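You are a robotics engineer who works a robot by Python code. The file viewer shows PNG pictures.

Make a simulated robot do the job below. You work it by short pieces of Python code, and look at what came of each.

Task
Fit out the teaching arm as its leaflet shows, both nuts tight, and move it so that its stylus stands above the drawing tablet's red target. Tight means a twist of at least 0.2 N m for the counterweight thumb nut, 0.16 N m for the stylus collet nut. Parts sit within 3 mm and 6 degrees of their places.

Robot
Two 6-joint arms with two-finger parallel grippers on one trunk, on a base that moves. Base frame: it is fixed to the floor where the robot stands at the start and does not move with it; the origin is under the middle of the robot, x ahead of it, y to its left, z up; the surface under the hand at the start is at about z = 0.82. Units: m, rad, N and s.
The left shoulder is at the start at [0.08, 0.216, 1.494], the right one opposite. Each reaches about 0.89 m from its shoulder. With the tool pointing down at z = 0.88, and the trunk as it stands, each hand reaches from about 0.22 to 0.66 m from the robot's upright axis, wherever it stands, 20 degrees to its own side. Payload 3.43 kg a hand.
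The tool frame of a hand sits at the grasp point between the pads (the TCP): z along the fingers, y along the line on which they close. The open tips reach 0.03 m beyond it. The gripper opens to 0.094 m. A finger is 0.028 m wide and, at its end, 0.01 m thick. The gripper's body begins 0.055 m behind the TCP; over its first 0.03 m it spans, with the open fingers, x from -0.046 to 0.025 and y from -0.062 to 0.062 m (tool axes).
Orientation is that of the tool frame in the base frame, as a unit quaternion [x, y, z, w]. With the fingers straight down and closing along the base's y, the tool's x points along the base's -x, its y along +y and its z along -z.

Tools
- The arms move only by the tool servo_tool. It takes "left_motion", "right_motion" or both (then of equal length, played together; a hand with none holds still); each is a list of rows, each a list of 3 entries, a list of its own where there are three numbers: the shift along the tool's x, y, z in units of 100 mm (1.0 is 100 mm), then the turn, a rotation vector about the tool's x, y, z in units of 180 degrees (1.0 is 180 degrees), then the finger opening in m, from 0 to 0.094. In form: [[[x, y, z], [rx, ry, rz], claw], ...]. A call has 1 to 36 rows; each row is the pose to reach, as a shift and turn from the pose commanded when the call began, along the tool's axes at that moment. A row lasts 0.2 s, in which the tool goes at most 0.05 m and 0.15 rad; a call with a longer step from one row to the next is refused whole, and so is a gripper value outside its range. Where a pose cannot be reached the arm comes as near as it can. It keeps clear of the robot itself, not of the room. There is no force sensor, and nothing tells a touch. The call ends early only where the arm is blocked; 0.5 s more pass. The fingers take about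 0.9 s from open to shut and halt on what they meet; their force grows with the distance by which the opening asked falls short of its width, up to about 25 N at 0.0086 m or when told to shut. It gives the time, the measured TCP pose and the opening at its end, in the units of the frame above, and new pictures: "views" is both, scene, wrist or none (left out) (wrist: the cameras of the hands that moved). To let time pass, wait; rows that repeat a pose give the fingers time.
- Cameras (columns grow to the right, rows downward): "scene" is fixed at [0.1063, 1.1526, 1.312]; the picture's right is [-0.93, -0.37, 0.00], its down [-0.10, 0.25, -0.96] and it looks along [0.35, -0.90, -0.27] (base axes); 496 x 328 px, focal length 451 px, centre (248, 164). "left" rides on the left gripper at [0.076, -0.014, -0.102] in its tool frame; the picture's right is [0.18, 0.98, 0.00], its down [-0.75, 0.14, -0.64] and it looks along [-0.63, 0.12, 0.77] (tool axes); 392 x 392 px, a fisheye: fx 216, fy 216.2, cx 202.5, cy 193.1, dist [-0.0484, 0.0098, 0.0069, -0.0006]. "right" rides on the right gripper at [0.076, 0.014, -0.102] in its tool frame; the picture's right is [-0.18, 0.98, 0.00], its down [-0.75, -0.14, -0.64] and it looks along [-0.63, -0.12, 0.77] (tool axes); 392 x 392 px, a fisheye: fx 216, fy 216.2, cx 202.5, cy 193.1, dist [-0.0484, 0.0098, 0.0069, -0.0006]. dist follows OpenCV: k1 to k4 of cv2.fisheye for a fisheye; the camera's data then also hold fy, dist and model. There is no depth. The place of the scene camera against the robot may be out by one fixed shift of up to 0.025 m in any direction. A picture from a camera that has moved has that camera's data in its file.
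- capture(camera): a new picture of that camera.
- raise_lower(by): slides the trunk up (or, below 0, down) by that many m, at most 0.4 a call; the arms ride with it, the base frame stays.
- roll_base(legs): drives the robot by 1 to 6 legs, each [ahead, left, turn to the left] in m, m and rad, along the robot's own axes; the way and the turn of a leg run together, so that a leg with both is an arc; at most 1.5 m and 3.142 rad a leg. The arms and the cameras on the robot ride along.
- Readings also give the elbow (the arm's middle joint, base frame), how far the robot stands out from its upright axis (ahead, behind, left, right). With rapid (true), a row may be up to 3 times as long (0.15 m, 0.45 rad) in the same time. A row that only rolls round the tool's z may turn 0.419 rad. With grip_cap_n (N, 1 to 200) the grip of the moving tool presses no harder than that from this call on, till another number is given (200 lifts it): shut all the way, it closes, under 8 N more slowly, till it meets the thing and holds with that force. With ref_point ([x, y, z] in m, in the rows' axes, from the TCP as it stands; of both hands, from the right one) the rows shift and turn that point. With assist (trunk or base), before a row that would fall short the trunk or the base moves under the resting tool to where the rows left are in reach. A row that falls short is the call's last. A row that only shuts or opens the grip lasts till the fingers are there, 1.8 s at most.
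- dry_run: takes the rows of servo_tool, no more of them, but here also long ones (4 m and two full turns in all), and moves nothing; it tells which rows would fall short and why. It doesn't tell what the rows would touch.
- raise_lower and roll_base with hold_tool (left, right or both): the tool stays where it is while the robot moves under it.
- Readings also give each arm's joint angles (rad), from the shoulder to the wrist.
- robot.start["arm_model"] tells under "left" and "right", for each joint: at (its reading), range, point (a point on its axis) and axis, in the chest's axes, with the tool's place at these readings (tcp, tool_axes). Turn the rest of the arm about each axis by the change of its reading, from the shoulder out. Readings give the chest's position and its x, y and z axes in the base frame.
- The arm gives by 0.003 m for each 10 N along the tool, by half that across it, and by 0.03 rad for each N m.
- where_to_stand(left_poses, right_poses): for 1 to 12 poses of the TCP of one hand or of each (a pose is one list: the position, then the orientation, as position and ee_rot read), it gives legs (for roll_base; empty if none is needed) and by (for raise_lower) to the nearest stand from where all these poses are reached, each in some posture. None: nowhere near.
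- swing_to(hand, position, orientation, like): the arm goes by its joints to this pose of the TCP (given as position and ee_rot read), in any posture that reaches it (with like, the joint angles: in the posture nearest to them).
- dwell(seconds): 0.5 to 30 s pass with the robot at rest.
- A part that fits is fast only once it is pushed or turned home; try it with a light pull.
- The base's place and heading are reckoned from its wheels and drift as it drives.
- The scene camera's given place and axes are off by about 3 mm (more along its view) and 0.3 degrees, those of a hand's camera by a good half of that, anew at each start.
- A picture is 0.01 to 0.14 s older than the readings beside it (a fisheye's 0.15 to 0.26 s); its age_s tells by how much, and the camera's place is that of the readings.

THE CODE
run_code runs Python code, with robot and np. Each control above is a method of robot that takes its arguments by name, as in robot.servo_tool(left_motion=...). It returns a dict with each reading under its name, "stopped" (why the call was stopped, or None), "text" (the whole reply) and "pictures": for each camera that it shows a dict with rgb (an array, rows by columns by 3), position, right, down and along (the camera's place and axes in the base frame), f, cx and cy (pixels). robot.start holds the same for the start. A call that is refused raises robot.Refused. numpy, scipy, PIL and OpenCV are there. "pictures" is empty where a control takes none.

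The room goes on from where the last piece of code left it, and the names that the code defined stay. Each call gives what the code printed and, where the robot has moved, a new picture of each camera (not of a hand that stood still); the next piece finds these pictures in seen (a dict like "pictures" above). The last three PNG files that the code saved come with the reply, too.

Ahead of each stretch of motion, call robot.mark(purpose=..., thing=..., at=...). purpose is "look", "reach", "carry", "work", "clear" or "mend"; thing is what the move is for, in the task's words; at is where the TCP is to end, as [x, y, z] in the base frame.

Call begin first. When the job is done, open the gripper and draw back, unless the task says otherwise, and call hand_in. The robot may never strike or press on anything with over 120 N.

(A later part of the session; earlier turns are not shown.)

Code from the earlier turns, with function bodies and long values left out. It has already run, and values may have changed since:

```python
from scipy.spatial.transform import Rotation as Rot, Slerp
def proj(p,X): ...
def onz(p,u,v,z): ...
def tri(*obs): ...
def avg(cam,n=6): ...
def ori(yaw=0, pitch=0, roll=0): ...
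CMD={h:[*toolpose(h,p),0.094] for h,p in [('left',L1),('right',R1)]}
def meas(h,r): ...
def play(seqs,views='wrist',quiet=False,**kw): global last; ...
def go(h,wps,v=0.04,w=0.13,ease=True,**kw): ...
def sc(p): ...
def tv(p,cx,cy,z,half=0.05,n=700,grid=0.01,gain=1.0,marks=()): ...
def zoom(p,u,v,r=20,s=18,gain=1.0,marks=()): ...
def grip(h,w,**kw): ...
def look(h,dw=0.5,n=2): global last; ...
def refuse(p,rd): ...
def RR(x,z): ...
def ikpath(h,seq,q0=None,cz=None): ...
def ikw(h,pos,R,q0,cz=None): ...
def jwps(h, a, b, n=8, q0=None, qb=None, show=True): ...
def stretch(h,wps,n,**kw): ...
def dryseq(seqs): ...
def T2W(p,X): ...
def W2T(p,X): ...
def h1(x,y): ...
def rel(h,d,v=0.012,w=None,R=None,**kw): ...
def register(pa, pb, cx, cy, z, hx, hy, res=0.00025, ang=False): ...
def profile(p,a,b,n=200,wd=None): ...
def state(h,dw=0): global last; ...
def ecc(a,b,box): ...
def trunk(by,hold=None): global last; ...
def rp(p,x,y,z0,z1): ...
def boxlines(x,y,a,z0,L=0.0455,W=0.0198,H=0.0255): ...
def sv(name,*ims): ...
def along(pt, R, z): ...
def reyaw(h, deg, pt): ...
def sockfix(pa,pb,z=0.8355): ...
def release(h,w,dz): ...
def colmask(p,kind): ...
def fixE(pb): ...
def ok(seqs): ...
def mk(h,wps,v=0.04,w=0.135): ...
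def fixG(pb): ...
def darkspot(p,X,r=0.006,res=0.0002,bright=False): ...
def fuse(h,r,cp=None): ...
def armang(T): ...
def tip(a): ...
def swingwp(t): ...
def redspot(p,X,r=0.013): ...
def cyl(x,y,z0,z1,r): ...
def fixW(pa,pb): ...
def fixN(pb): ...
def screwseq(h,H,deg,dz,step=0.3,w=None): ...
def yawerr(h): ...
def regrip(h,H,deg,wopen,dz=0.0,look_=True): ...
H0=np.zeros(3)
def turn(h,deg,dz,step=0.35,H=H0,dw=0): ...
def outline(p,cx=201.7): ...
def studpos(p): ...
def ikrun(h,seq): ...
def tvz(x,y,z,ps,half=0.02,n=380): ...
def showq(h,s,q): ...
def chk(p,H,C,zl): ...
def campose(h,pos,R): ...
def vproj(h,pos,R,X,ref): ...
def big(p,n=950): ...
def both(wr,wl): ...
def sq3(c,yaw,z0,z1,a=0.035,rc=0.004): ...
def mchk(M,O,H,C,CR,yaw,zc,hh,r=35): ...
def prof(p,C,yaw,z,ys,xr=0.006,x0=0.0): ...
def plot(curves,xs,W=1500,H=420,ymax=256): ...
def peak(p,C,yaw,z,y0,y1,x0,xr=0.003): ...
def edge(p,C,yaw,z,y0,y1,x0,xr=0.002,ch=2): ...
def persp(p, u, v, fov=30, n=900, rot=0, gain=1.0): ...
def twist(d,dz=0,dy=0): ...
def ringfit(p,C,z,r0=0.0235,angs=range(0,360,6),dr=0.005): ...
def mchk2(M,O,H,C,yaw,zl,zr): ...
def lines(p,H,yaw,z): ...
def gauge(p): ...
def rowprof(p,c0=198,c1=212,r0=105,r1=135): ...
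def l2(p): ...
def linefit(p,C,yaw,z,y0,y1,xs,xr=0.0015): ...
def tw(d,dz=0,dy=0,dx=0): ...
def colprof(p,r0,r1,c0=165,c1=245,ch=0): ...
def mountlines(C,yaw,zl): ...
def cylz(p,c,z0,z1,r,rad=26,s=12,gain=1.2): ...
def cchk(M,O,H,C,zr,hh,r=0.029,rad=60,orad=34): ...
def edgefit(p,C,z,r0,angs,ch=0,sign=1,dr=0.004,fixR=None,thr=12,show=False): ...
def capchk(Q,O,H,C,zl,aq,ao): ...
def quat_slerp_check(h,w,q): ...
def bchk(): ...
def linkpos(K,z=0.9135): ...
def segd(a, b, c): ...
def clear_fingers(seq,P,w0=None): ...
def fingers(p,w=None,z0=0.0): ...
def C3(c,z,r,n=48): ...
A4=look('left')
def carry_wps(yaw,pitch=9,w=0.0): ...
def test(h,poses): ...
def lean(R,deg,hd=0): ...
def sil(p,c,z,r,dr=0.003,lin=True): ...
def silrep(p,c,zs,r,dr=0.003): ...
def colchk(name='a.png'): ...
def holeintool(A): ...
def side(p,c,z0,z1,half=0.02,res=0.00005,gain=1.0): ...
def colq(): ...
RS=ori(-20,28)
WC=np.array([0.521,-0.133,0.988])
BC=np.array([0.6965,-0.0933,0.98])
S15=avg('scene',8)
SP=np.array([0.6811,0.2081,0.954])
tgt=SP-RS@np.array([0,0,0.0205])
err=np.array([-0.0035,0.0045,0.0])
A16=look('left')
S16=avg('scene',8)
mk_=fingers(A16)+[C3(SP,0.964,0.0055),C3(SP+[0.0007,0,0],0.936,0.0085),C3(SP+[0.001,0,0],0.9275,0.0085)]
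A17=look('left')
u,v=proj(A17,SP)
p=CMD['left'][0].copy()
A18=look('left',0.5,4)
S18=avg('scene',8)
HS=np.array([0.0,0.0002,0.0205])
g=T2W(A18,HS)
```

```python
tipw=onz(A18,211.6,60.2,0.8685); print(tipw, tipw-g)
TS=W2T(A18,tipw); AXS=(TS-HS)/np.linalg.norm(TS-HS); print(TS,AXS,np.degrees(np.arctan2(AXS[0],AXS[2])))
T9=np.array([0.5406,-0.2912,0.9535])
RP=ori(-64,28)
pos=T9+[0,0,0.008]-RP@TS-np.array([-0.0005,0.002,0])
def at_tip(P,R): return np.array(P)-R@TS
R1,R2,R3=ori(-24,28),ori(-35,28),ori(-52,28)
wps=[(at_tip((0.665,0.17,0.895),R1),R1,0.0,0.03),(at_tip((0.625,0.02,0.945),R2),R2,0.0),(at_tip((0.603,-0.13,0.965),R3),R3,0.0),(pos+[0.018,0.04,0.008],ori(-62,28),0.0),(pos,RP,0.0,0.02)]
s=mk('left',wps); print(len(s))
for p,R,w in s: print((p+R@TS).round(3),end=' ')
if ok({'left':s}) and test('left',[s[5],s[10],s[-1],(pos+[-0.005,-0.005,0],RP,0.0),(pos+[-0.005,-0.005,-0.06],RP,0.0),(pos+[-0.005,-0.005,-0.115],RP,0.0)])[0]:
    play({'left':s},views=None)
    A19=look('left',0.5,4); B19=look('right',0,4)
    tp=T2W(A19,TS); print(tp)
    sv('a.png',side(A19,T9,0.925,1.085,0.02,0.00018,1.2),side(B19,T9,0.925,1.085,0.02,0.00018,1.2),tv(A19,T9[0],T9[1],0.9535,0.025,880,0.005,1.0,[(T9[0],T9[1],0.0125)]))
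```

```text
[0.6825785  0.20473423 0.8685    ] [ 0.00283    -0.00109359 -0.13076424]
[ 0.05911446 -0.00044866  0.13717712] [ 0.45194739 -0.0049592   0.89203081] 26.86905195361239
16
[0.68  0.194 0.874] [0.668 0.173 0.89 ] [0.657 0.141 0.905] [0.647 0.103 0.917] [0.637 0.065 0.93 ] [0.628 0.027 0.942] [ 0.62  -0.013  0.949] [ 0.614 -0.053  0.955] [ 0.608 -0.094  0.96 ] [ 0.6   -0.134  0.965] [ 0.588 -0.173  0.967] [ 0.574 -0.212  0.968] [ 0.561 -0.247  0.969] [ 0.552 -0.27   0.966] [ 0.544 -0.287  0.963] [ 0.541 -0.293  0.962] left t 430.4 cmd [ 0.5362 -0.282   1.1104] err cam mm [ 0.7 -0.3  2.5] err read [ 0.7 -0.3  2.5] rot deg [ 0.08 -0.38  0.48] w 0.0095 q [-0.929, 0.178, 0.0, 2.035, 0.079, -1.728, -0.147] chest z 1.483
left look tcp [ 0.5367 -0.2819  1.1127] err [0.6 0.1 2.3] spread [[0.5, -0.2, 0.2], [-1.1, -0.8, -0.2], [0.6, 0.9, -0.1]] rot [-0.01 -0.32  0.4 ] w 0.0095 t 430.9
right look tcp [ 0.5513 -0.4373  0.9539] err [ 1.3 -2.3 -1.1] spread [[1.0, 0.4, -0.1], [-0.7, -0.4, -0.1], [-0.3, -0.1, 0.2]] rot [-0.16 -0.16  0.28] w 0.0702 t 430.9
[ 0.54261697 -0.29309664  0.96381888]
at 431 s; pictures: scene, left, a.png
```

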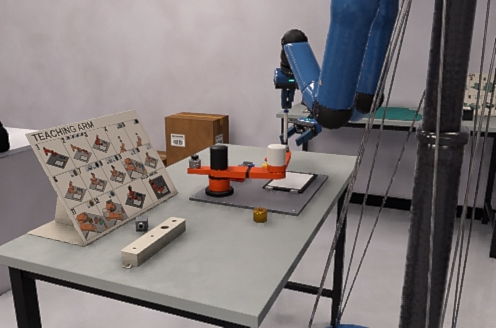

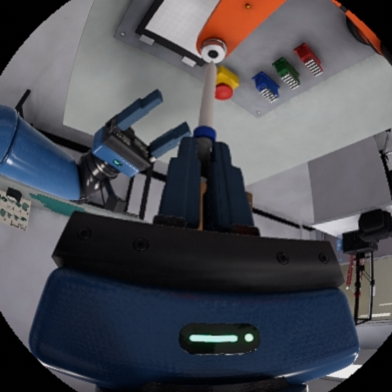

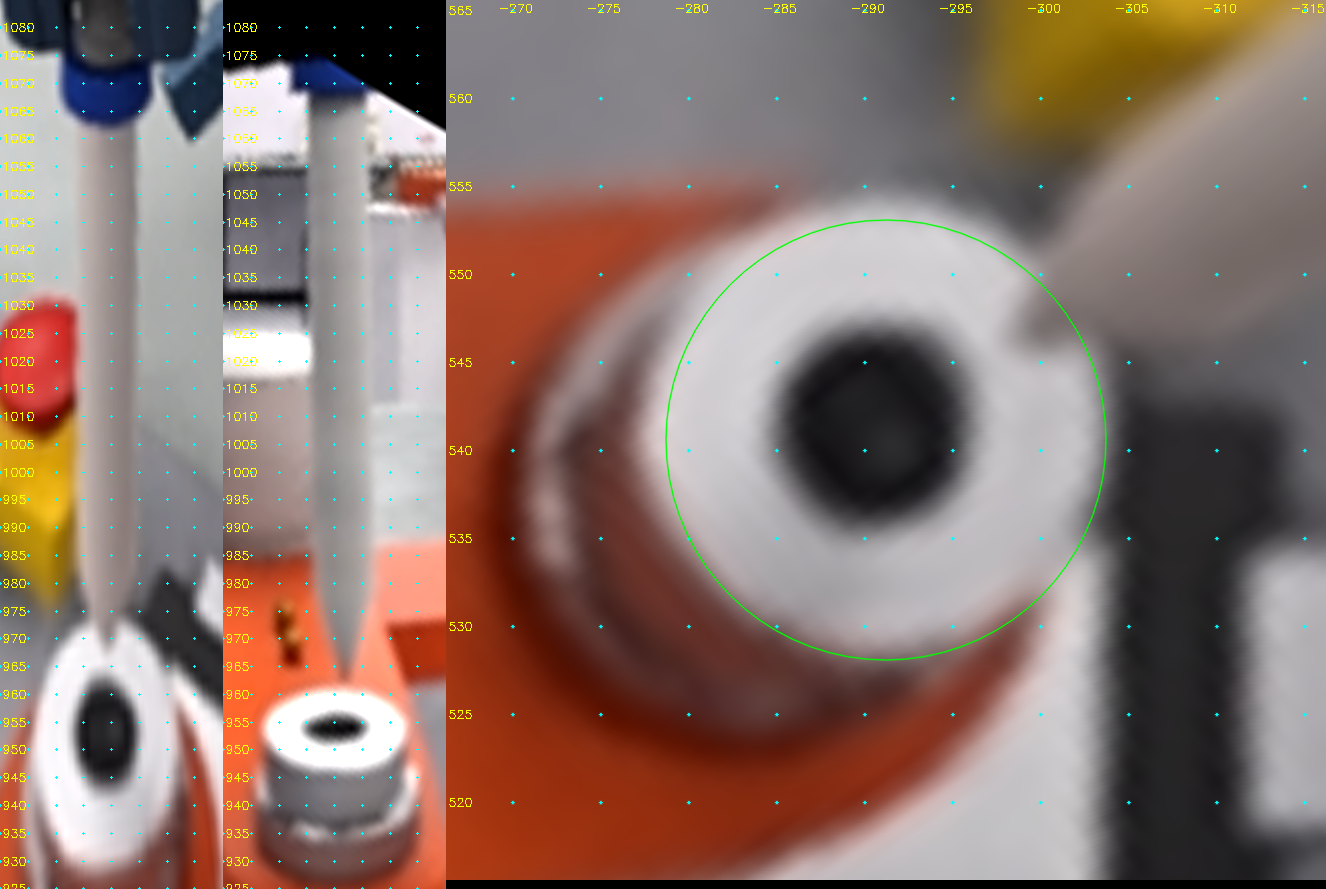

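```python
def sidept(p,c,s,z):
    c=np.array(c[:2],float); d=c-p['position'][:2]; e=np.array([d[1],-d[0]])/np.linalg.norm(d); return (p,)+tuple(proj(p,np.r_[c+e*s,z]))
hL=edgefit(A19,T9,0.9535,0.0057,range(0,360,10),1,1,0.0025); hR=edgefit(B19,T9,0.9535,0.0055,range(0,360,10),1,1,0.003); print(hL,hR)
hole,res=tri((A19,)+tuple(proj(A19,np.r_[hL[0],0.9535])),(B19,)+tuple(proj(B19,np.r_[hR[0],0.9535]))); print('hole',hole,res)
tip,res=tri(sidept(A19,T9,-0.0006,0.9673),sidept(B19,T9,0.002,0.9618)); print('tip',tip,res,(tip-hole)*1e3)
silrep(A19,T9,(0.99,1.0,1.035,1.045,1.055),0.0053,0.0025)
silrep(B19,T9,(0.98,0.99,1.0,1.01,1.04,1.05,1.06),0.0053,0.003)
tR=meas('left',A19['r'])[1]; print('axis',(T2W(A19,TS)-T2W(A19,HS))/np.linalg.norm(TS-HS))
```

```text
(array([ 0.5413, -0.2905]), np.float64(0.0056), 36, 0.09) (array([ 0.5408, -0.2903]), np.float64(0.0053), 36, 0.37)
hole [ 0.541  -0.2904  0.9536] [0.0002, 0.0002]
tip [ 0.5426 -0.2932  0.9628] [0.0, 0.0] [ 1.6 -2.8  9.2]
  z 0.990 off -0.67 r 5.66 q 11
  z 1.000 off -1.58 r 5.14 q 10
  z 1.035 off -0.26 r 4.94 q 18
  z 1.045 off 0.73 r 4.00 q 15
  z 1.055 off -0.37 r 4.91 q 19
  e [-0.846 -0.534]
  z 0.980 off 1.27 r 5.25 q 25
  z 0.990 off 0.99 r 5.38 q 13
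  z 1.000 off 1.42 r 5.14 q 20
  z 1.010 off 1.05 r 5.05 q 25
  z 1.040 off -0.08 r 4.83 q 17
  z 1.050 off 0.91 r 5.73 q 49
  z 1.060 off 1.37 r 6.12 q 50
  e [ 1.    -0.028]
axis [ 0.01000351 -0.01998601 -0.99975021]
at 431 s; pictures: none, as the robot has not moved
```

```python
ax=np.array([0.0100,-0.0200,-0.99975]); rv=np.cross(ax,[0,0,-1.0]); dR=Rot.from_rotvec(rv).as_matrix()
RP2=dR@RP; tipc=CMD['left'][0]+RP@TS+[-0.0016,0.0028,0]
go('left',[(tipc+[0,0,-0.005]-RP2@TS,RP2,0.0,0.005),(tipc+[0,0,-0.018]-RP2@TS,RP2,0.0,0.006)],views=None,quiet=True)
def stychk(zs=None):
    A=look('left',0.5,3); B=look('right',0,3); tp=T2W(A,TS); print('tip',tp.round(4),'axis',((tp-T2W(A,HS))/np.linalg.norm(TS-HS)).round(4))
    sv('a.png',side(A,hole,0.925,1.005,0.018,0.0001,1.2),side(B,hole,0.925,1.005,0.018,0.0001,1.1),side(B,hole,0.83,1.07,0.03,0.0003,1.1))
    return A,B
A20,B20=stychk()
```

```text
left look tcp [ 0.5347 -0.2806  1.0939] err [-1.3  1.6  1.2] spread [[0.4, 0.0, 1.0], [-0.5, -0.6, -0.4], [0.1, 0.6, -0.6]] rot [-0.03 -0.15  0.4 ] w 0.0095 t 432.7
right look tcp [ 0.5512 -0.4373  0.954 ] err [ 1.2 -2.3 -1. ] spread [[1.1, 0.4, -0.1], [-0.7, -0.4, -0.1], [-0.4, 0.0, 0.2]] rot [-0.18 -0.16  0.24] w 0.0702 t 432.7
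tip [ 0.5386 -0.2889  0.9448] axis [-3.1e-03 -5.0e-04 -1.0e+00]
at 433 s; pictures: scene, left, a.png
```

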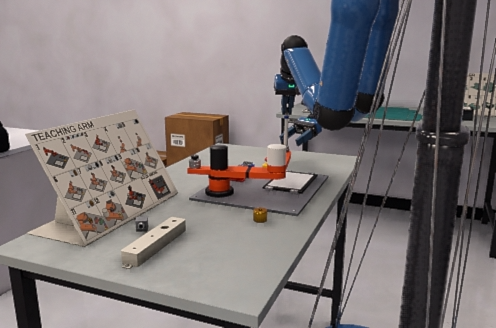

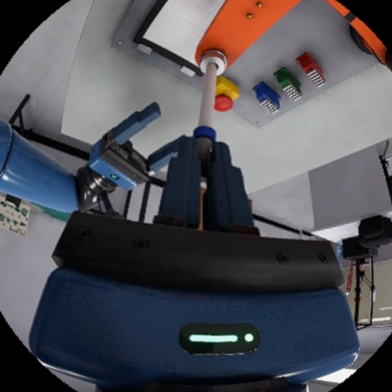

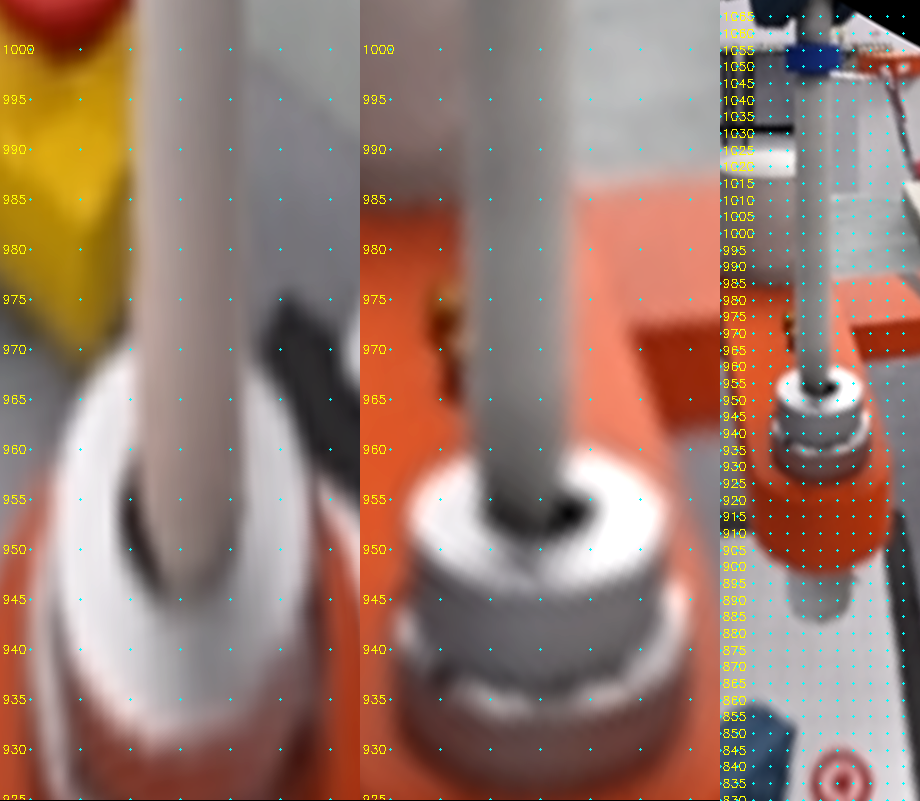

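```python
p=CMD['left'][0].copy()
go('left',[(p+[0.002,-0.0013,-0.003],RP2,0.0,0.003),(p+[0.0021,-0.0014,-0.014],RP2,0.0,0.005)],views=None,quiet=True)
A21,B21=stychk()
```

```text
left look tcp [ 0.5372 -0.2814  1.0781] err [-0.9  2.2 -0.5] spread [[0.3, -0.5, -0.1], [-0.4, 0.1, 0.0], [0.2, 0.4, 0.1]] rot [ 0.   -0.08  0.44] w 0.0095 t 434.4
right look tcp [ 0.5512 -0.4373  0.954 ] err [ 1.2 -2.3 -1. ] spread [[1.1, 0.4, -0.1], [-0.7, -0.4, -0.1], [-0.4, -0.1, 0.2]] rot [-0.17 -0.15  0.24] w 0.0702 t 434.4
tip [ 0.541  -0.2896  0.929 ] axis [-4.4e-03  1.0e-04 -1.0e+00]
at 434 s; pictures: scene, left, a.png
```

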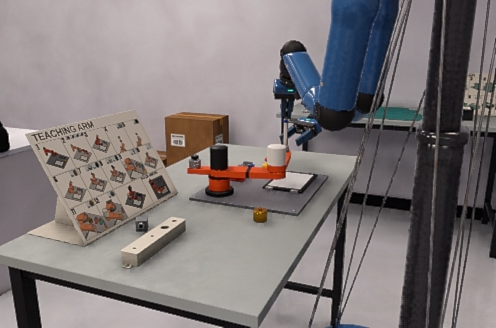

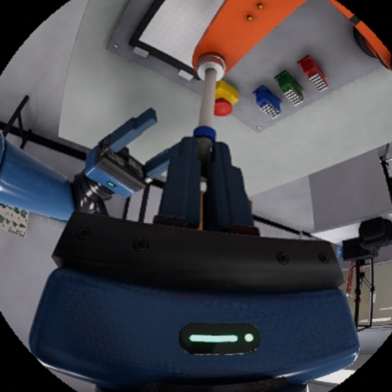

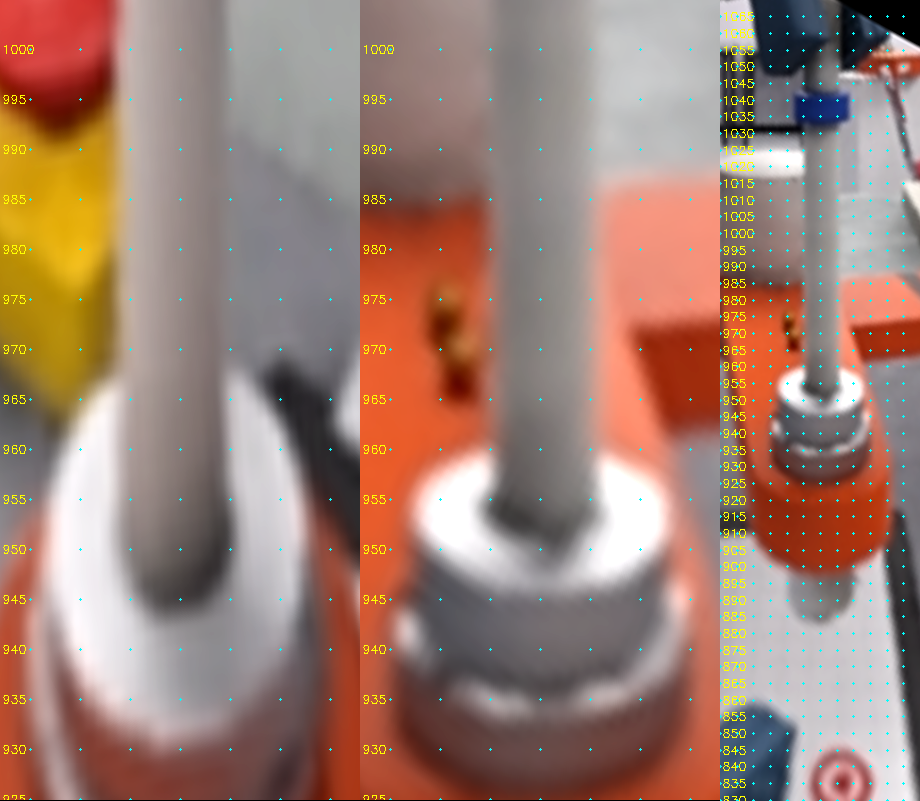

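```python
rel('left',[0.0003,-0.0003,-0.04],v=0.014); tp,tR=state('left',0)
if tp[2]-CMD['left'][0][2]<0.002:
    rel('left',[0.0003,-0.0003,-0.036],v=0.012)
A22,B22=stychk()
```

```text
left cmd [ 0.5384 -0.2839  1.0386] at [ 0.5366 -0.2817  1.0373] err [-1.8  2.2 -1.3] rot [-0.08 -0.14  0.44] w 0.0095 t 435.7
left look tcp [ 0.5386 -0.2808  1.0027] err [-0.2  3.4  0.1] spread [[0.9, -0.2, -0.2], [-0.6, -1.0, -0.4], [-0.3, 1.2, 0.6]] rot [-0.06 -0.13  0.43] w 0.0095 t 437.6
right look tcp [ 0.5512 -0.4373  0.954 ] err [ 1.2 -2.3 -1. ] spread [[1.1, 0.4, -0.1], [-0.7, -0.4, -0.1], [-0.4, -0.1, 0.2]] rot [-0.17 -0.15  0.24] w 0.0702 t 437.6
tip [ 0.5424 -0.2891  0.8536] axis [-0.0036 -0.001  -1.    ]
at 438 s; pictures: scene, left, a.png
```

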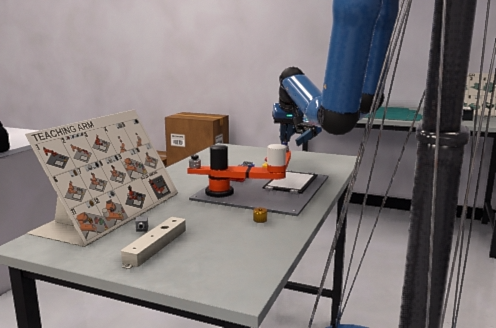

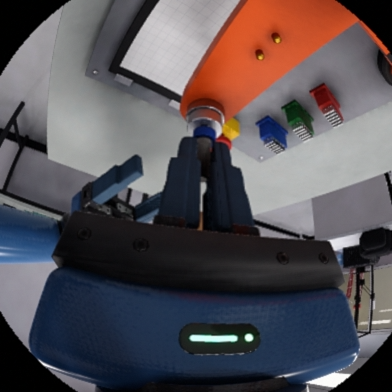

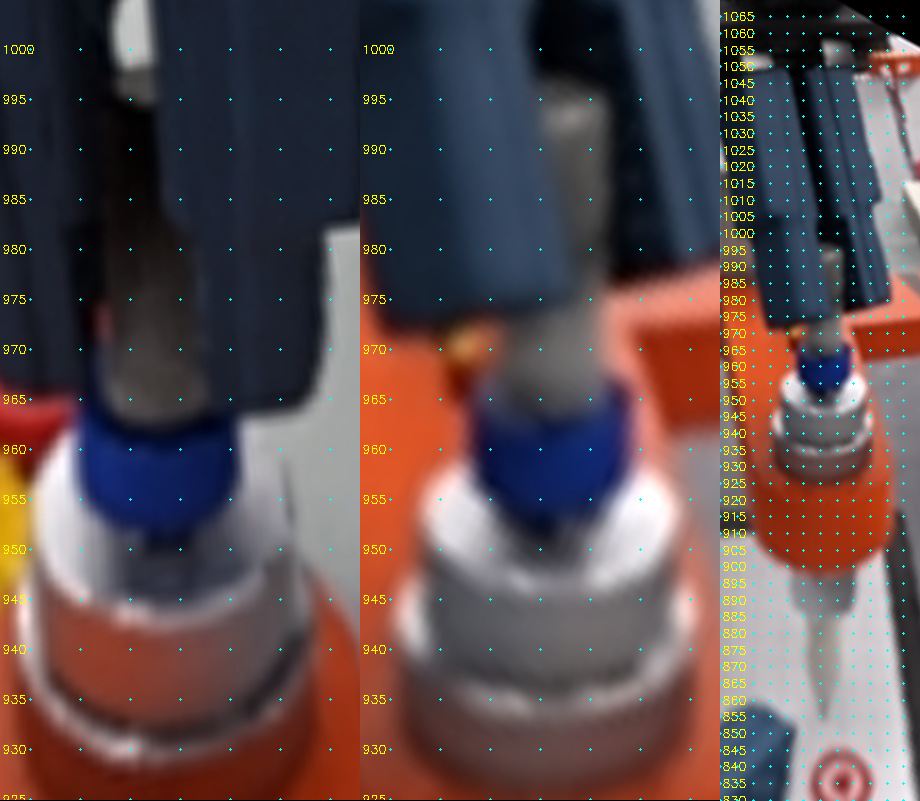

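```python
rel('left',[-0.0008,-0.0008,-0.005],v=0.003); state('left',0)
robot.mark(purpose='clear',thing='stylus',at=[0.53,-0.262,1.03])
grip('left',0.036)
A23,B23=stychk()
NU=np.array([0.506,0.050,0.849])
for yaw in (-60,-30,0,30):
    for z in (0.86,0.90,0.95,0.98):
        r=ikw('left',np.r_[NU[:2],z],ori(yaw,0),[-0.2,0,0,1.7,0,-1.6,0]); print(yaw,z,np.round(r[0],2),round(r[1],3),round(np.hypot(*r[2][:2]),3))
us,vs=proj(S18,NU)
u,v=proj(A4,NU)
sv('b.png',zoom(S18,us,vs,16,22,1.2),zoom(A4,u,v,20,17.6,1.8))
```

```text
left cmd [ 0.5379 -0.285   0.9976] at [ 0.5376 -0.2826  0.9987] err [-0.3  2.4  1.1] rot [ 0.03 -0.13  0.39] w 0.0095 t 438.5
left width 0.0356 t 439.3
left look tcp [ 0.5381 -0.2825  0.9985] err [0.1 2.6 0.9] spread [[0.1, 0.4, 0.3], [-0.2, -0.7, 0.2], [0.1, 0.3, -0.5]] rot [-0.11 -0.07  0.41] w 0.0356 t 439.8
right look tcp [ 0.5512 -0.4373  0.954 ] err [ 1.2 -2.3 -1. ] spread [[1.1, 0.4, -0.1], [-0.7, -0.4, -0.1], [-0.4, -0.1, 0.2]] rot [-0.17 -0.16  0.24] w 0.0702 t 439.8
tip [ 0.5418 -0.2909  0.8494] axis [-0.0047 -0.002  -1.    ]
-60 0.86 [-0.23 -0.3   0.    1.79  0.   -1.49 -0.81] 0.0 0.232
-60 0.9 [-0.23 -0.31  0.    1.93  0.   -1.62 -0.81] 0.0 0.233
-60 0.95 [-0.23 -0.31  0.    2.08  0.   -1.77 -0.81] 0.0 0.233
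-60 0.98 [-0.23 -0.3   0.    2.17  0.   -1.87 -0.81] 0.0 0.232
-30 0.86 [-0.23 -0.3   0.    1.79  0.   -1.49 -0.29] 0.0 0.232
-30 0.9 [-0.23 -0.31  0.    1.93  0.   -1.62 -0.29] 0.0 0.233
-30 0.95 [-0.23 -0.31  0.    2.08  0.   -1.77 -0.29] 0.0 0.233
-30 0.98 [-0.23 -0.3   0.    2.17  0.   -1.87 -0.29] 0.0 0.232
0 0.86 [-0.23 -0.29  0.    1.79  0.   -1.49  0.24] 0.0 0.232
0 0.9 [-0.23 -0.31  0.    1.93  0.   -1.62  0.24] 0.0 0.233
0 0.95 [-0.23 -0.31  0.    2.08  0.   -1.77  0.24] 0.0 0.233
0 0.98 [-0.23 -0.3   0.    2.17  0.   -1.87  0.24] 0.0 0.232
30 0.86 [-0.23 -0.29  0.    1.79  0.   -1.49  0.76] 0.0 0.232
30 0.9 [-0.23 -0.31  0.    1.93  0.   -1.62  0.76] 0.0 0.233
30 0.95 [-0.23 -0.31  0.    2.08  0.   -1.77  0.76] 0.0 0.233
30 0.98 [-0.23 -0.3   0.    2.17  0.   -1.87  0.76] 0.0 0.232
at 440 s; pictures: scene, left, a.png, b.png
```

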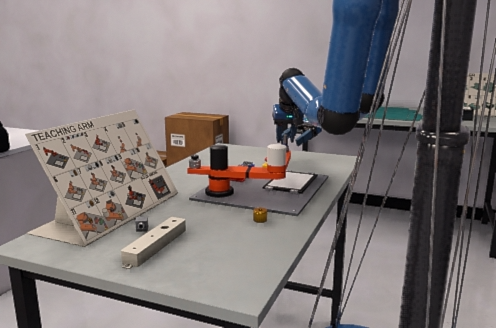

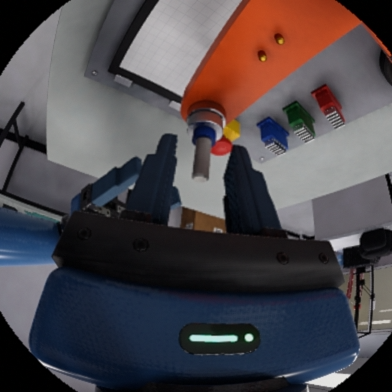

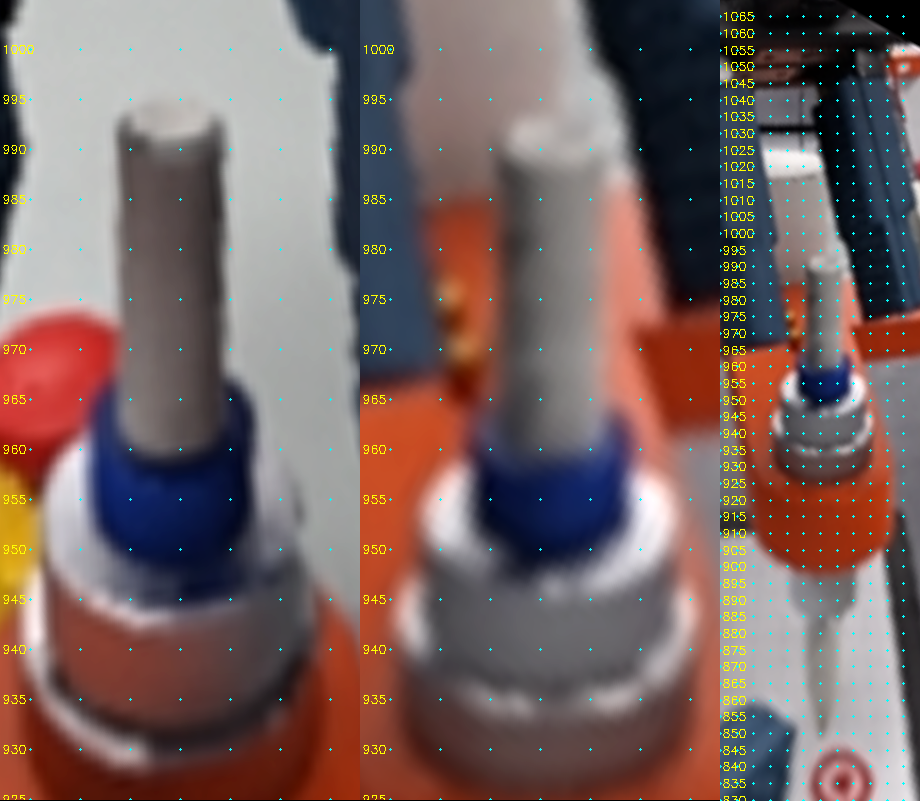

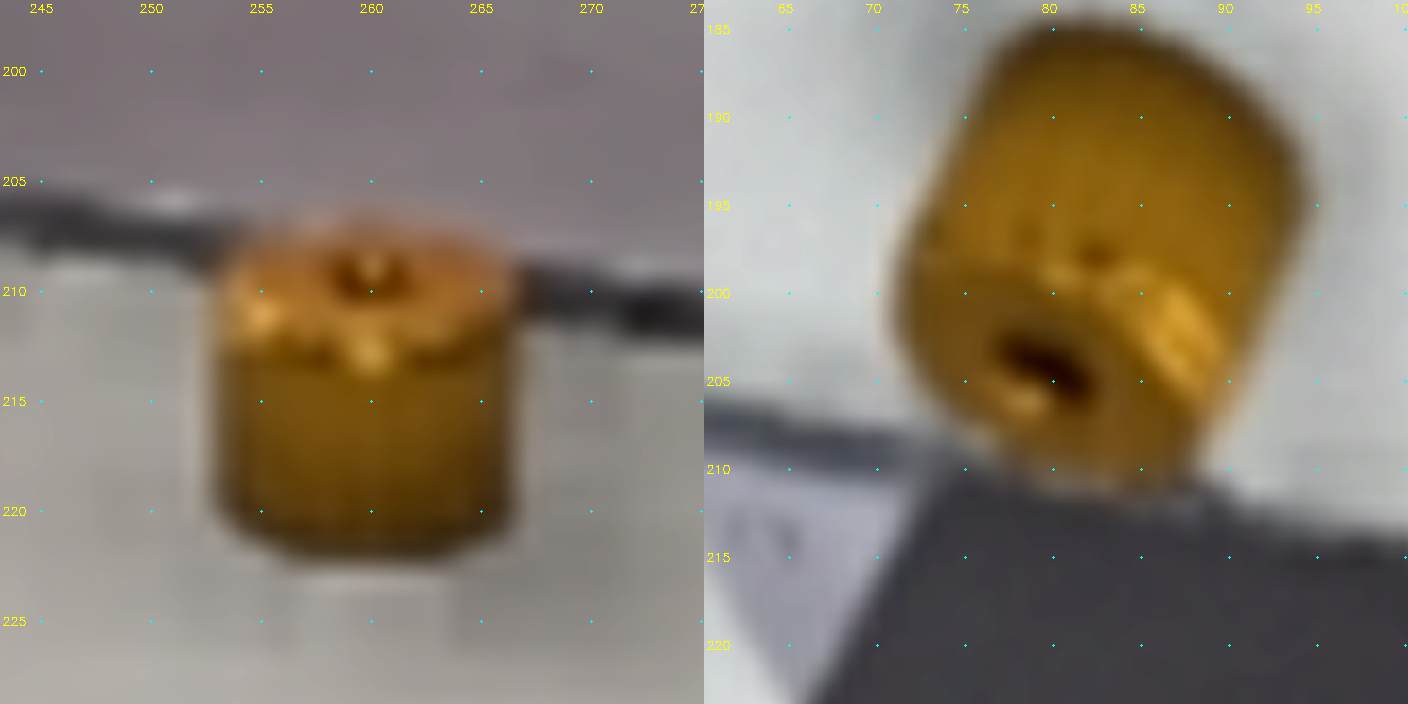

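```python
RN=ori(8,0); p=CMD['left'][0].copy()
hov=np.array([0.506,0.050,0.905])-np.array([-0.002,0.004,0])
wps=[(p+[-0.006,0.018,0.032],RP2,0.04,0.025),((0.535,-0.14,1.052),ori(-45,27),0.048),((0.52,-0.01,1.0),ori(-15,15),0.056),(hov+[0,0,0.025],ori(5,2),0.06),(hov,RN,0.06,0.02)]
s=mk('left',wps); STT=np.array([0.5418,-0.2905,0.991])
capP=[WC+[0.025*np.cos(a),0.025*np.sin(a),0] for a in np.linspace(0,6.28,9)]+[WC]
print(len(s),clear_fingers(s,STT).round(3),np.min([clear_fingers(s,P) for P in capP],0).round(3))
if ok({'left':s}) and np.min([clear_fingers(s,P) for P in capP])>0.015:
    robot.mark(purpose='reach',thing='brass collet nut',at=[0.506,0.05,0.905])
    play({'left':s},views=None)
    A24=look('left',0.5,4); B24=look('right',0,6)
    sv('a.png',tv(A24,0.506,0.05,0.853,0.03,800,0.005,1.3,[(0.506,0.05,0.0185)]),side(A24,NU,0.80,0.88,0.03,0.0001,1.3))
```

```text
15 [0.018 0.019 0.033 0.06  0.093 0.123 0.15  0.179 0.207 0.225 0.24  0.258
 0.273 0.276 0.276] [0.088 0.091 0.074 0.043 0.03  0.026 0.017 0.008 0.027 0.055 0.072 0.078
 0.089 0.092 0.092]
at 440 s; pictures: scene
```

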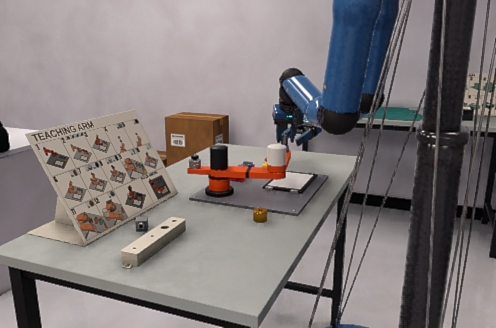

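```python
wps=[(p+[-0.006,0.018,0.032],RP2,0.04,0.025),((0.535,-0.16,1.055),ori(-48,27),0.046),((0.525,-0.05,1.045),ori(-28,24),0.052),((0.512,0.03,0.975),ori(-6,10),0.058),(hov+[0,0,0.02],ori(6,1),0.06),(hov,RN,0.06,0.02)]
s=mk('left',wps)
print(len(s),clear_fingers(s,STT).round(3),np.min([clear_fingers(s,P) for P in capP],0).round(3))
if ok({'left':s}) and np.min([clear_fingers(s,P) for P in capP])>0.015:
    robot.mark(purpose='reach',thing='brass collet nut',at=[0.506,0.05,0.905])
    play({'left':s},views=None)
    A24=look('left',0.5,4); B24=look('right',0,6)
    sv('a.png',tv(A24,0.506,0.05,0.853,0.03,800,0.005,1.3,[(0.506,0.05,0.0185)]),side(A24,NU,0.80,0.88,0.03,0.0001,1.3))
```

```text
15 [0.018 0.019 0.034 0.063 0.096 0.129 0.165 0.197 0.221 0.237 0.252 0.265
 0.273 0.276 0.276] [0.088 0.091 0.074 0.046 0.034 0.031 0.027 0.03  0.04  0.063 0.084 0.086
 0.09  0.092 0.092]
left t 443.6 cmd [0.508 0.046 0.905] err cam mm [-2.2  2.6 -1.3] err read [-2.2  2.6 -1.3] rot deg [-0.11 -0.12  0.26] w 0.0597 q [-0.236, -0.307, 0.0, 1.943, 0.002, -1.632, 0.384] chest z 1.483
left look tcp [0.5064 0.0486 0.9048] err [-1.6  2.6 -0.2] spread [[-0.6, -0.0, -1.0], [-0.1, -0.8, 0.2], [0.7, 0.8, 0.8]] rot [-0.16 -0.21  0.23] w 0.0597 t 444.1
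right look tcp [ 0.5512 -0.4373  0.954 ] err [ 1.2 -2.3 -1. ] spread [[1.1, 0.4, -0.1], [-0.7, -0.4, -0.1], [-0.4, 0.0, 0.2]] rot [-0.18 -0.16  0.24] w 0.0702 t 444.1
at 444 s; pictures: scene, left, a.png
```

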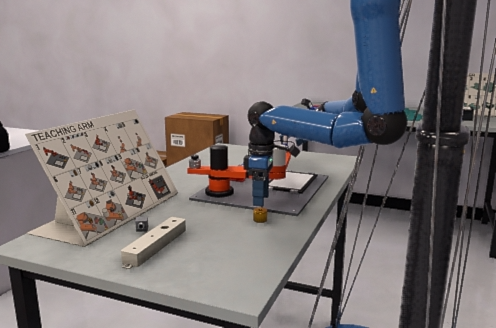

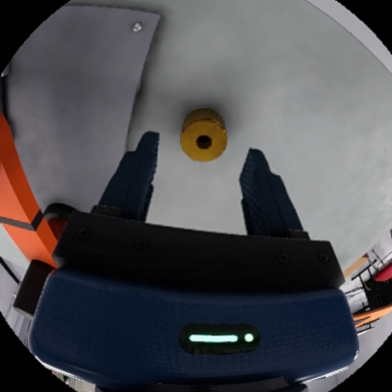

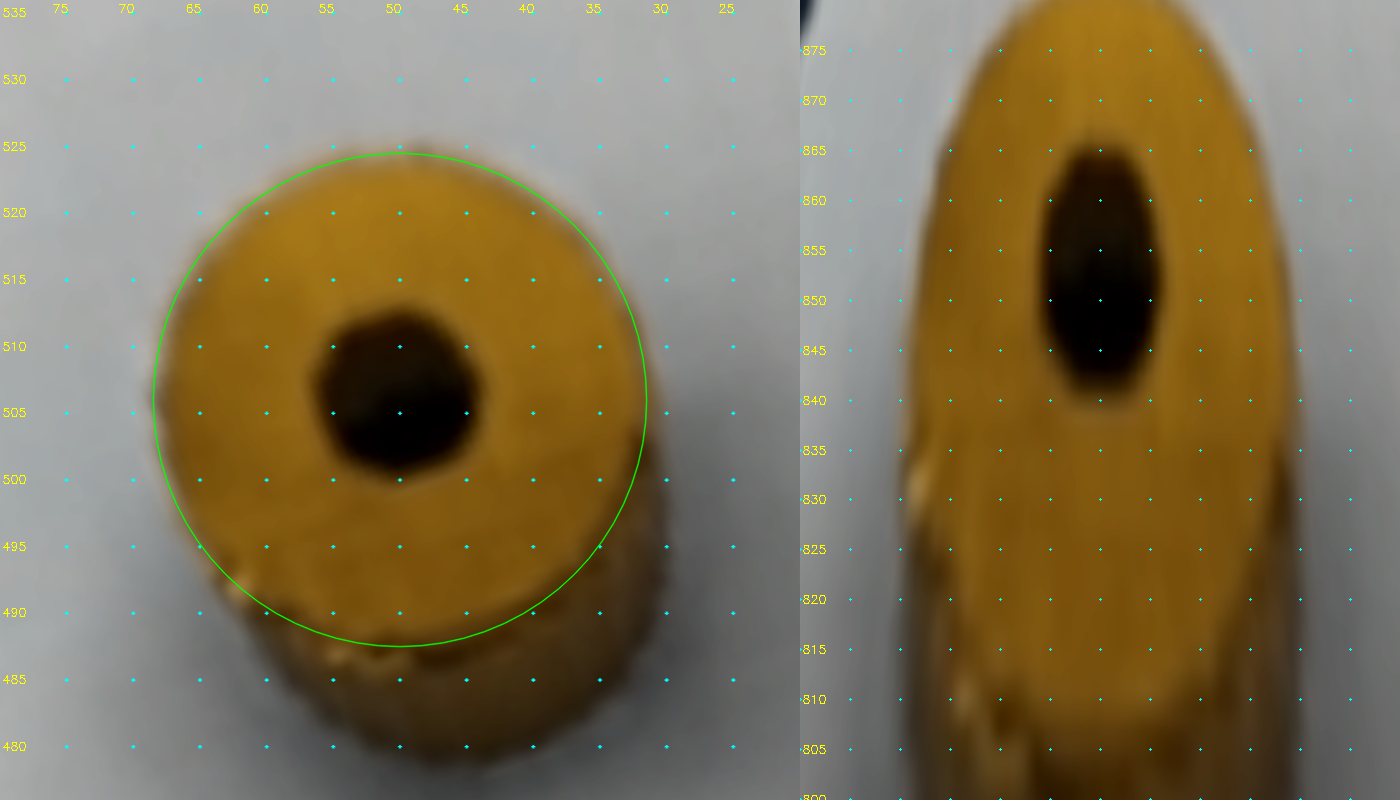

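```python
silrep(A24,NU,(0.81,0.82,0.825,0.83,0.835,0.84),0.0193,0.003)
print('hole',edgefit(A24,(0.5063,0.0502),0.853,0.0062,range(0,360,10),0,1,0.002))
print('far rim',edgefit(A24,(0.5063,0.0502),0.853,0.0187,range(-60,100,6),2,1,0.002))
print('bottom',edgefit(A24,(0.5063,0.0502),0.821,0.019,range(130,262,5),2,1,0.003,thr=4))
print('bottom',edgefit(A24,(0.5063,0.0502),0.821,0.019,range(130,262,5),2,1,0.003,thr=4,fixR=0.019))
silrep(A4,NU,(0.825,0.83,0.835,0.84,0.845),0.0193,0.004)
u,v=proj(A24,NU)
sv('a.png',zoom(A24,u,v-3,34,12,1.6,[C3((0.5063,0.0502),0.853,0.0187),C3((0.5063,0.0502),0.821,0.019)]),side(A4,NU,0.80,0.88,0.03,0.0001,1.6))
```

```text
z 0.810 off 0.22 r 19.22 q 34
  z 0.820 off 0.16 r 19.42 q 34
  z 0.825 off 0.26 r 19.07 q 33
  z 0.830 off -0.43 r 19.31 q 37
  z 0.835 off -0.08 r 18.89 q 27
  z 0.840 off 0.40 r 18.95 q 42
  e [ 0.325 -0.946]
hole (array([0.5064, 0.0502]), np.float64(0.0062), 36, 0.09)
far rim (array([0.5062, 0.0499]), np.float64(0.0183), 27, 0.08)
bottom (array([0.507 , 0.0503]), np.float64(0.0192), 27, 0.12)
bottom (array([0.5068, 0.0502]), 0.019, 27, 0.14)
  z 0.825 off 0.13 r 19.38 q 23
  z 0.830 off 0.08 r 19.35 q 22
  z 0.835 off 0.23 r 19.24 q 23
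  z 0.840 off 0.02 r 19.43 q 21
  z 0.845 off 0.23 r 19.29 q 21
  e [-0.871  0.492]
at 444 s; pictures: a.png
```

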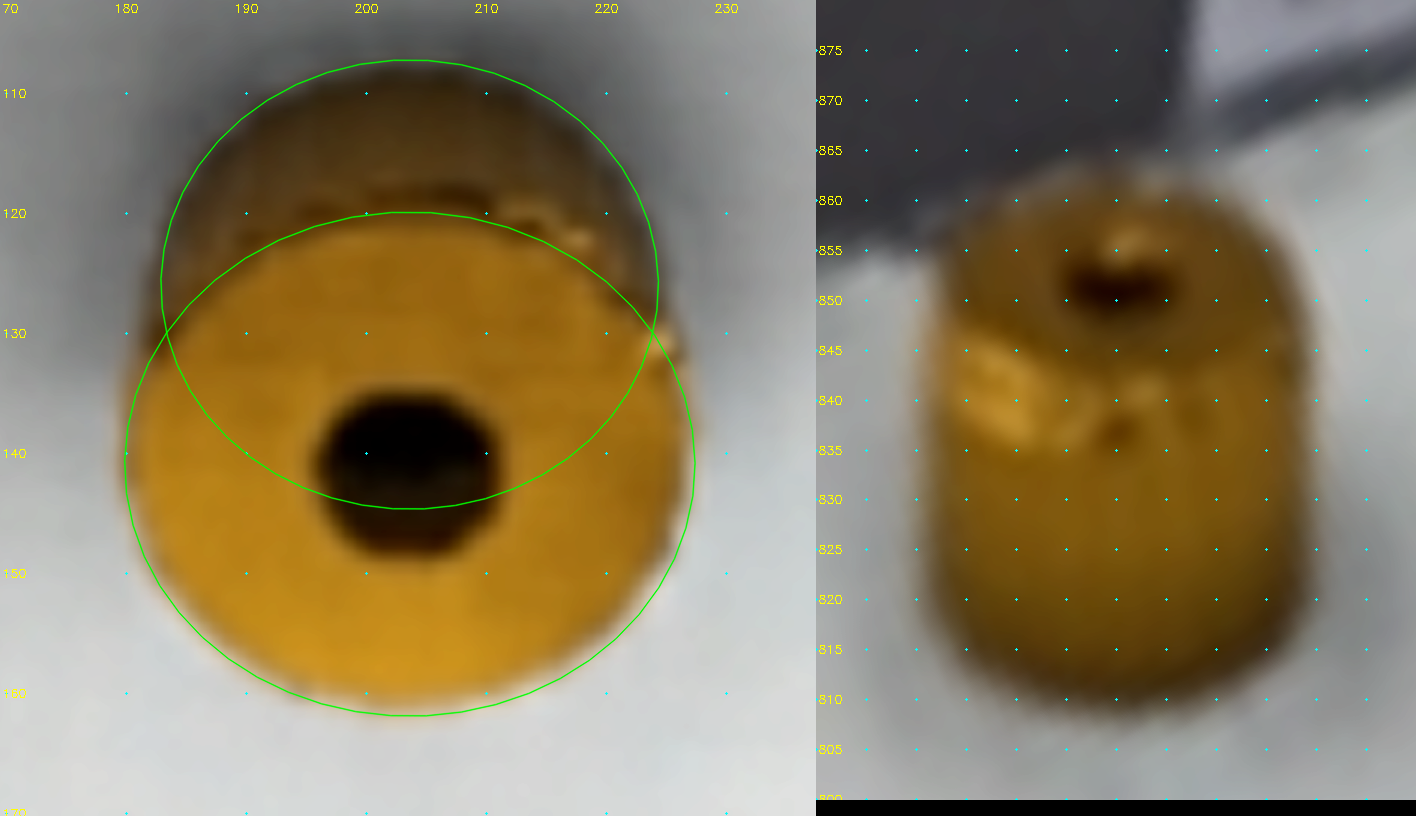

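```python
NU=np.array([0.5063,0.0501,0.8525]); print(H0)
tgt=np.array([0.5063,0.0499,0.8625]); err=np.array([-0.0016,0.0028,-0.0002])
robot.mark(purpose='reach',thing='brass collet nut',at=tgt.round(4).tolist())
go('left',[(tgt-err,RN,0.054,0.016)],views=None,quiet=True)
A25=look('left',0.5,3)
def nuthole(A,c,z):
    r=edgefit(A,c,z,0.0062,range(0,360,10),0,1,0.0025); print('hole',r,'in tool',(W2T(A,np.r_[r[0],z])*1e3).round(2)); return np.r_[r[0],z]
nuthole(A25,NU,0.8525)
```

```text
[0. 0. 0.]
left look tcp [0.5073 0.0489 0.8634] err [-0.6  1.8  0.7] spread [[-0.2, 0.7, 0.7], [0.1, -0.3, -0.4], [0.1, -0.4, -0.4]] rot [-0.18 -0.16  0.29] w 0.0547 t 445.7
hole (array([0.5069, 0.05  ]), np.float64(0.0064), 36, 0.09) in tool [ 0.25  1.18 10.85]
at 446 s; pictures: scene, left
```

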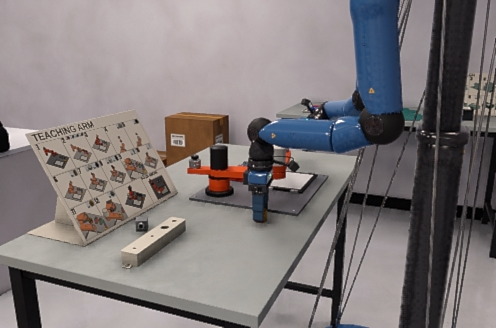

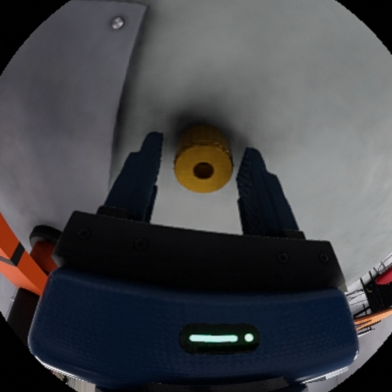

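```python
p=CMD['left'][0]+[-0.0009,0.0007,-0.0005]
play({'left':[(p,RN,0.048),(p,RN,0.044)]},views=None,quiet=True)
grip('left',0.0)
A26=look('left',0.5,3)
hN=nuthole(A26,NU,0.853); HN=W2T(A26,hN)
print('bottom',edgefit(A26,NU,0.821,0.019,range(150,235,4),2,1,0.003,thr=3,fixR=0.0191))
u,v=proj(A26,NU)
sv('a.png',zoom(A26,u,v-15,50,8,1.8,[C3(hN,0.853,0.0185),C3(hN,0.821,0.0191)]))
```

```text
left width 0.0372 t 447.3
left look tcp [0.5064 0.0501 0.8626] err [-0.6  2.3  0.4] spread [[0.4, 1.0, 0.0], [-0.2, -0.7, -0.4], [-0.2, -0.3, 0.4]] rot [-0.15 -0.08  0.31] w 0.0372 t 447.8
hole (array([0.5067, 0.0502]), np.float64(0.0064), 36, 0.08) in tool [-0.28  0.07  9.59]
bottom (array([0.5066, 0.0485]), 0.0191, 19, 0.39)
at 448 s; pictures: scene, left, a.png
```

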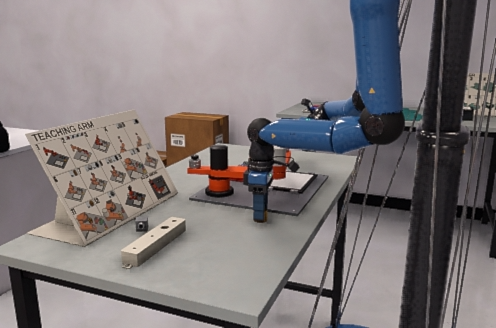

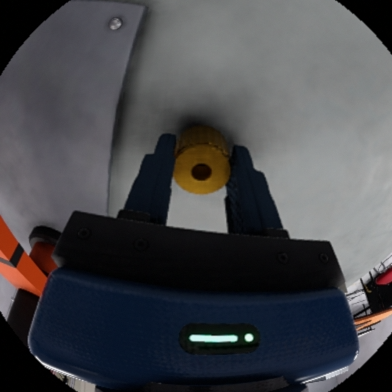

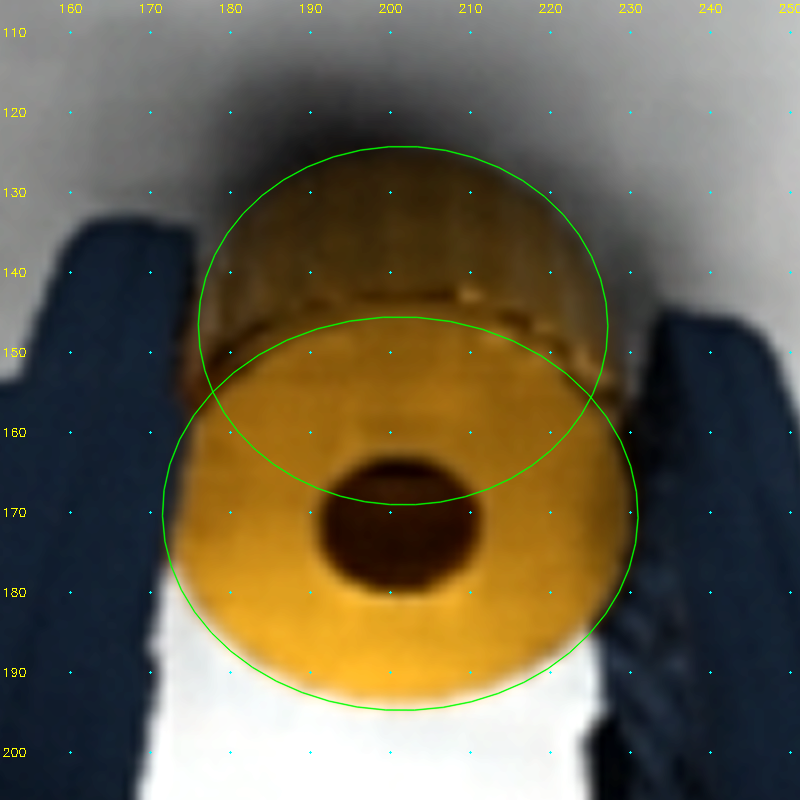

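```python
HN=np.array([0.0,0.0001,0.0096]); HB=np.array([0.0,0.0001,0.0413])
AX=np.array([0.5418,-0.2903])
p=CMD['left'][0].copy(); hov=np.r_[AX,1.0385]-np.array([0.0,0.0012,0.0])
wps=[(p+[0.002,0,0.025],RN,0.0,0.025),((0.57,0.03,0.955),lean(RN,6,0),0.0),((0.607,-0.08,1.0),lean(RN,9,-25),0.0),((0.592,-0.2,1.038),lean(RN,5,-40),0.0),(hov+[0.018,0.028,0.003],lean(RN,1,-50),0.0),(hov,RN,0.0,0.02)]
s=mk('left',wps); print(len(s))
for p_,R,w in s: print((p_+R@HB).round(3),end=' ')
print(np.min([clear_fingers([(a,b,0.04) for a,b,c in s],P) for P in capP+[BC+[-0.025,0,0]]],0).round(3))
if ok({'left':s}):
    robot.mark(purpose='carry',thing='brass collet nut',at=[0.5418,-0.2903,0.98])
    play({'left':s},views=None)
    A27=look('left',0.5,4); B27=look('right',0,4)
    print(T2W(A27,HN),T2W(A27,HB))
    sv('a.png',side(A27,AX,0.92,1.04,0.03,0.00014,1.3),side(B27,AX,0.92,1.04,0.03,0.00014,1.2))
```

```text
15
[0.508 0.048 0.829] [0.518 0.046 0.852] [0.542 0.039 0.88 ] [0.567 0.028 0.906] [0.584 0.002 0.925] [ 0.596 -0.033  0.939] [ 0.607 -0.068  0.953] [ 0.609 -0.104  0.966] [ 0.604 -0.141  0.978] [ 0.598 -0.178  0.989] [ 0.587 -0.213  0.997] [ 0.57  -0.246  0.999] [ 0.555 -0.271  0.999] [ 0.545 -0.286  0.998] [ 0.542 -0.291  0.997] [0.1   0.091 0.082 0.076 0.065 0.059 0.049 0.05  0.041 0.036 0.046 0.067
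 0.086 0.098 0.103]
left t 451.1 cmd [ 0.5418 -0.2915  1.0385] err cam mm [-2.2  1.7  0.6] err read [-2.2  1.7  0.6] rot deg [-0.2  -0.47  0.49] w 0.0372 q [-0.969, 0.386, 0.0, 1.567, -0.003, -1.944, 1.119] chest z 1.483
left look tcp [ 0.5393 -0.2894  1.0394] err [-2.5  2.1  0.9] spread [[0.4, 0.1, -0.2], [-0.7, -0.0, -0.4], [0.3, -0.1, 0.6]] rot [-0.29 -0.37  0.45] w 0.0372 t 451.6
right look tcp [ 0.5513 -0.4373  0.954 ] err [ 1.3 -2.3 -1. ] spread [[1.0, 0.4, -0.1], [-0.7, -0.4, -0.1], [-0.3, -0.1, 0.2]] rot [-0.17 -0.15  0.24] w 0.0702 t 451.6
[ 0.53932659 -0.28932479  1.02983221] [ 0.53953199 -0.28948514  0.99813328]
at 452 s; pictures: scene, left, a.png
```

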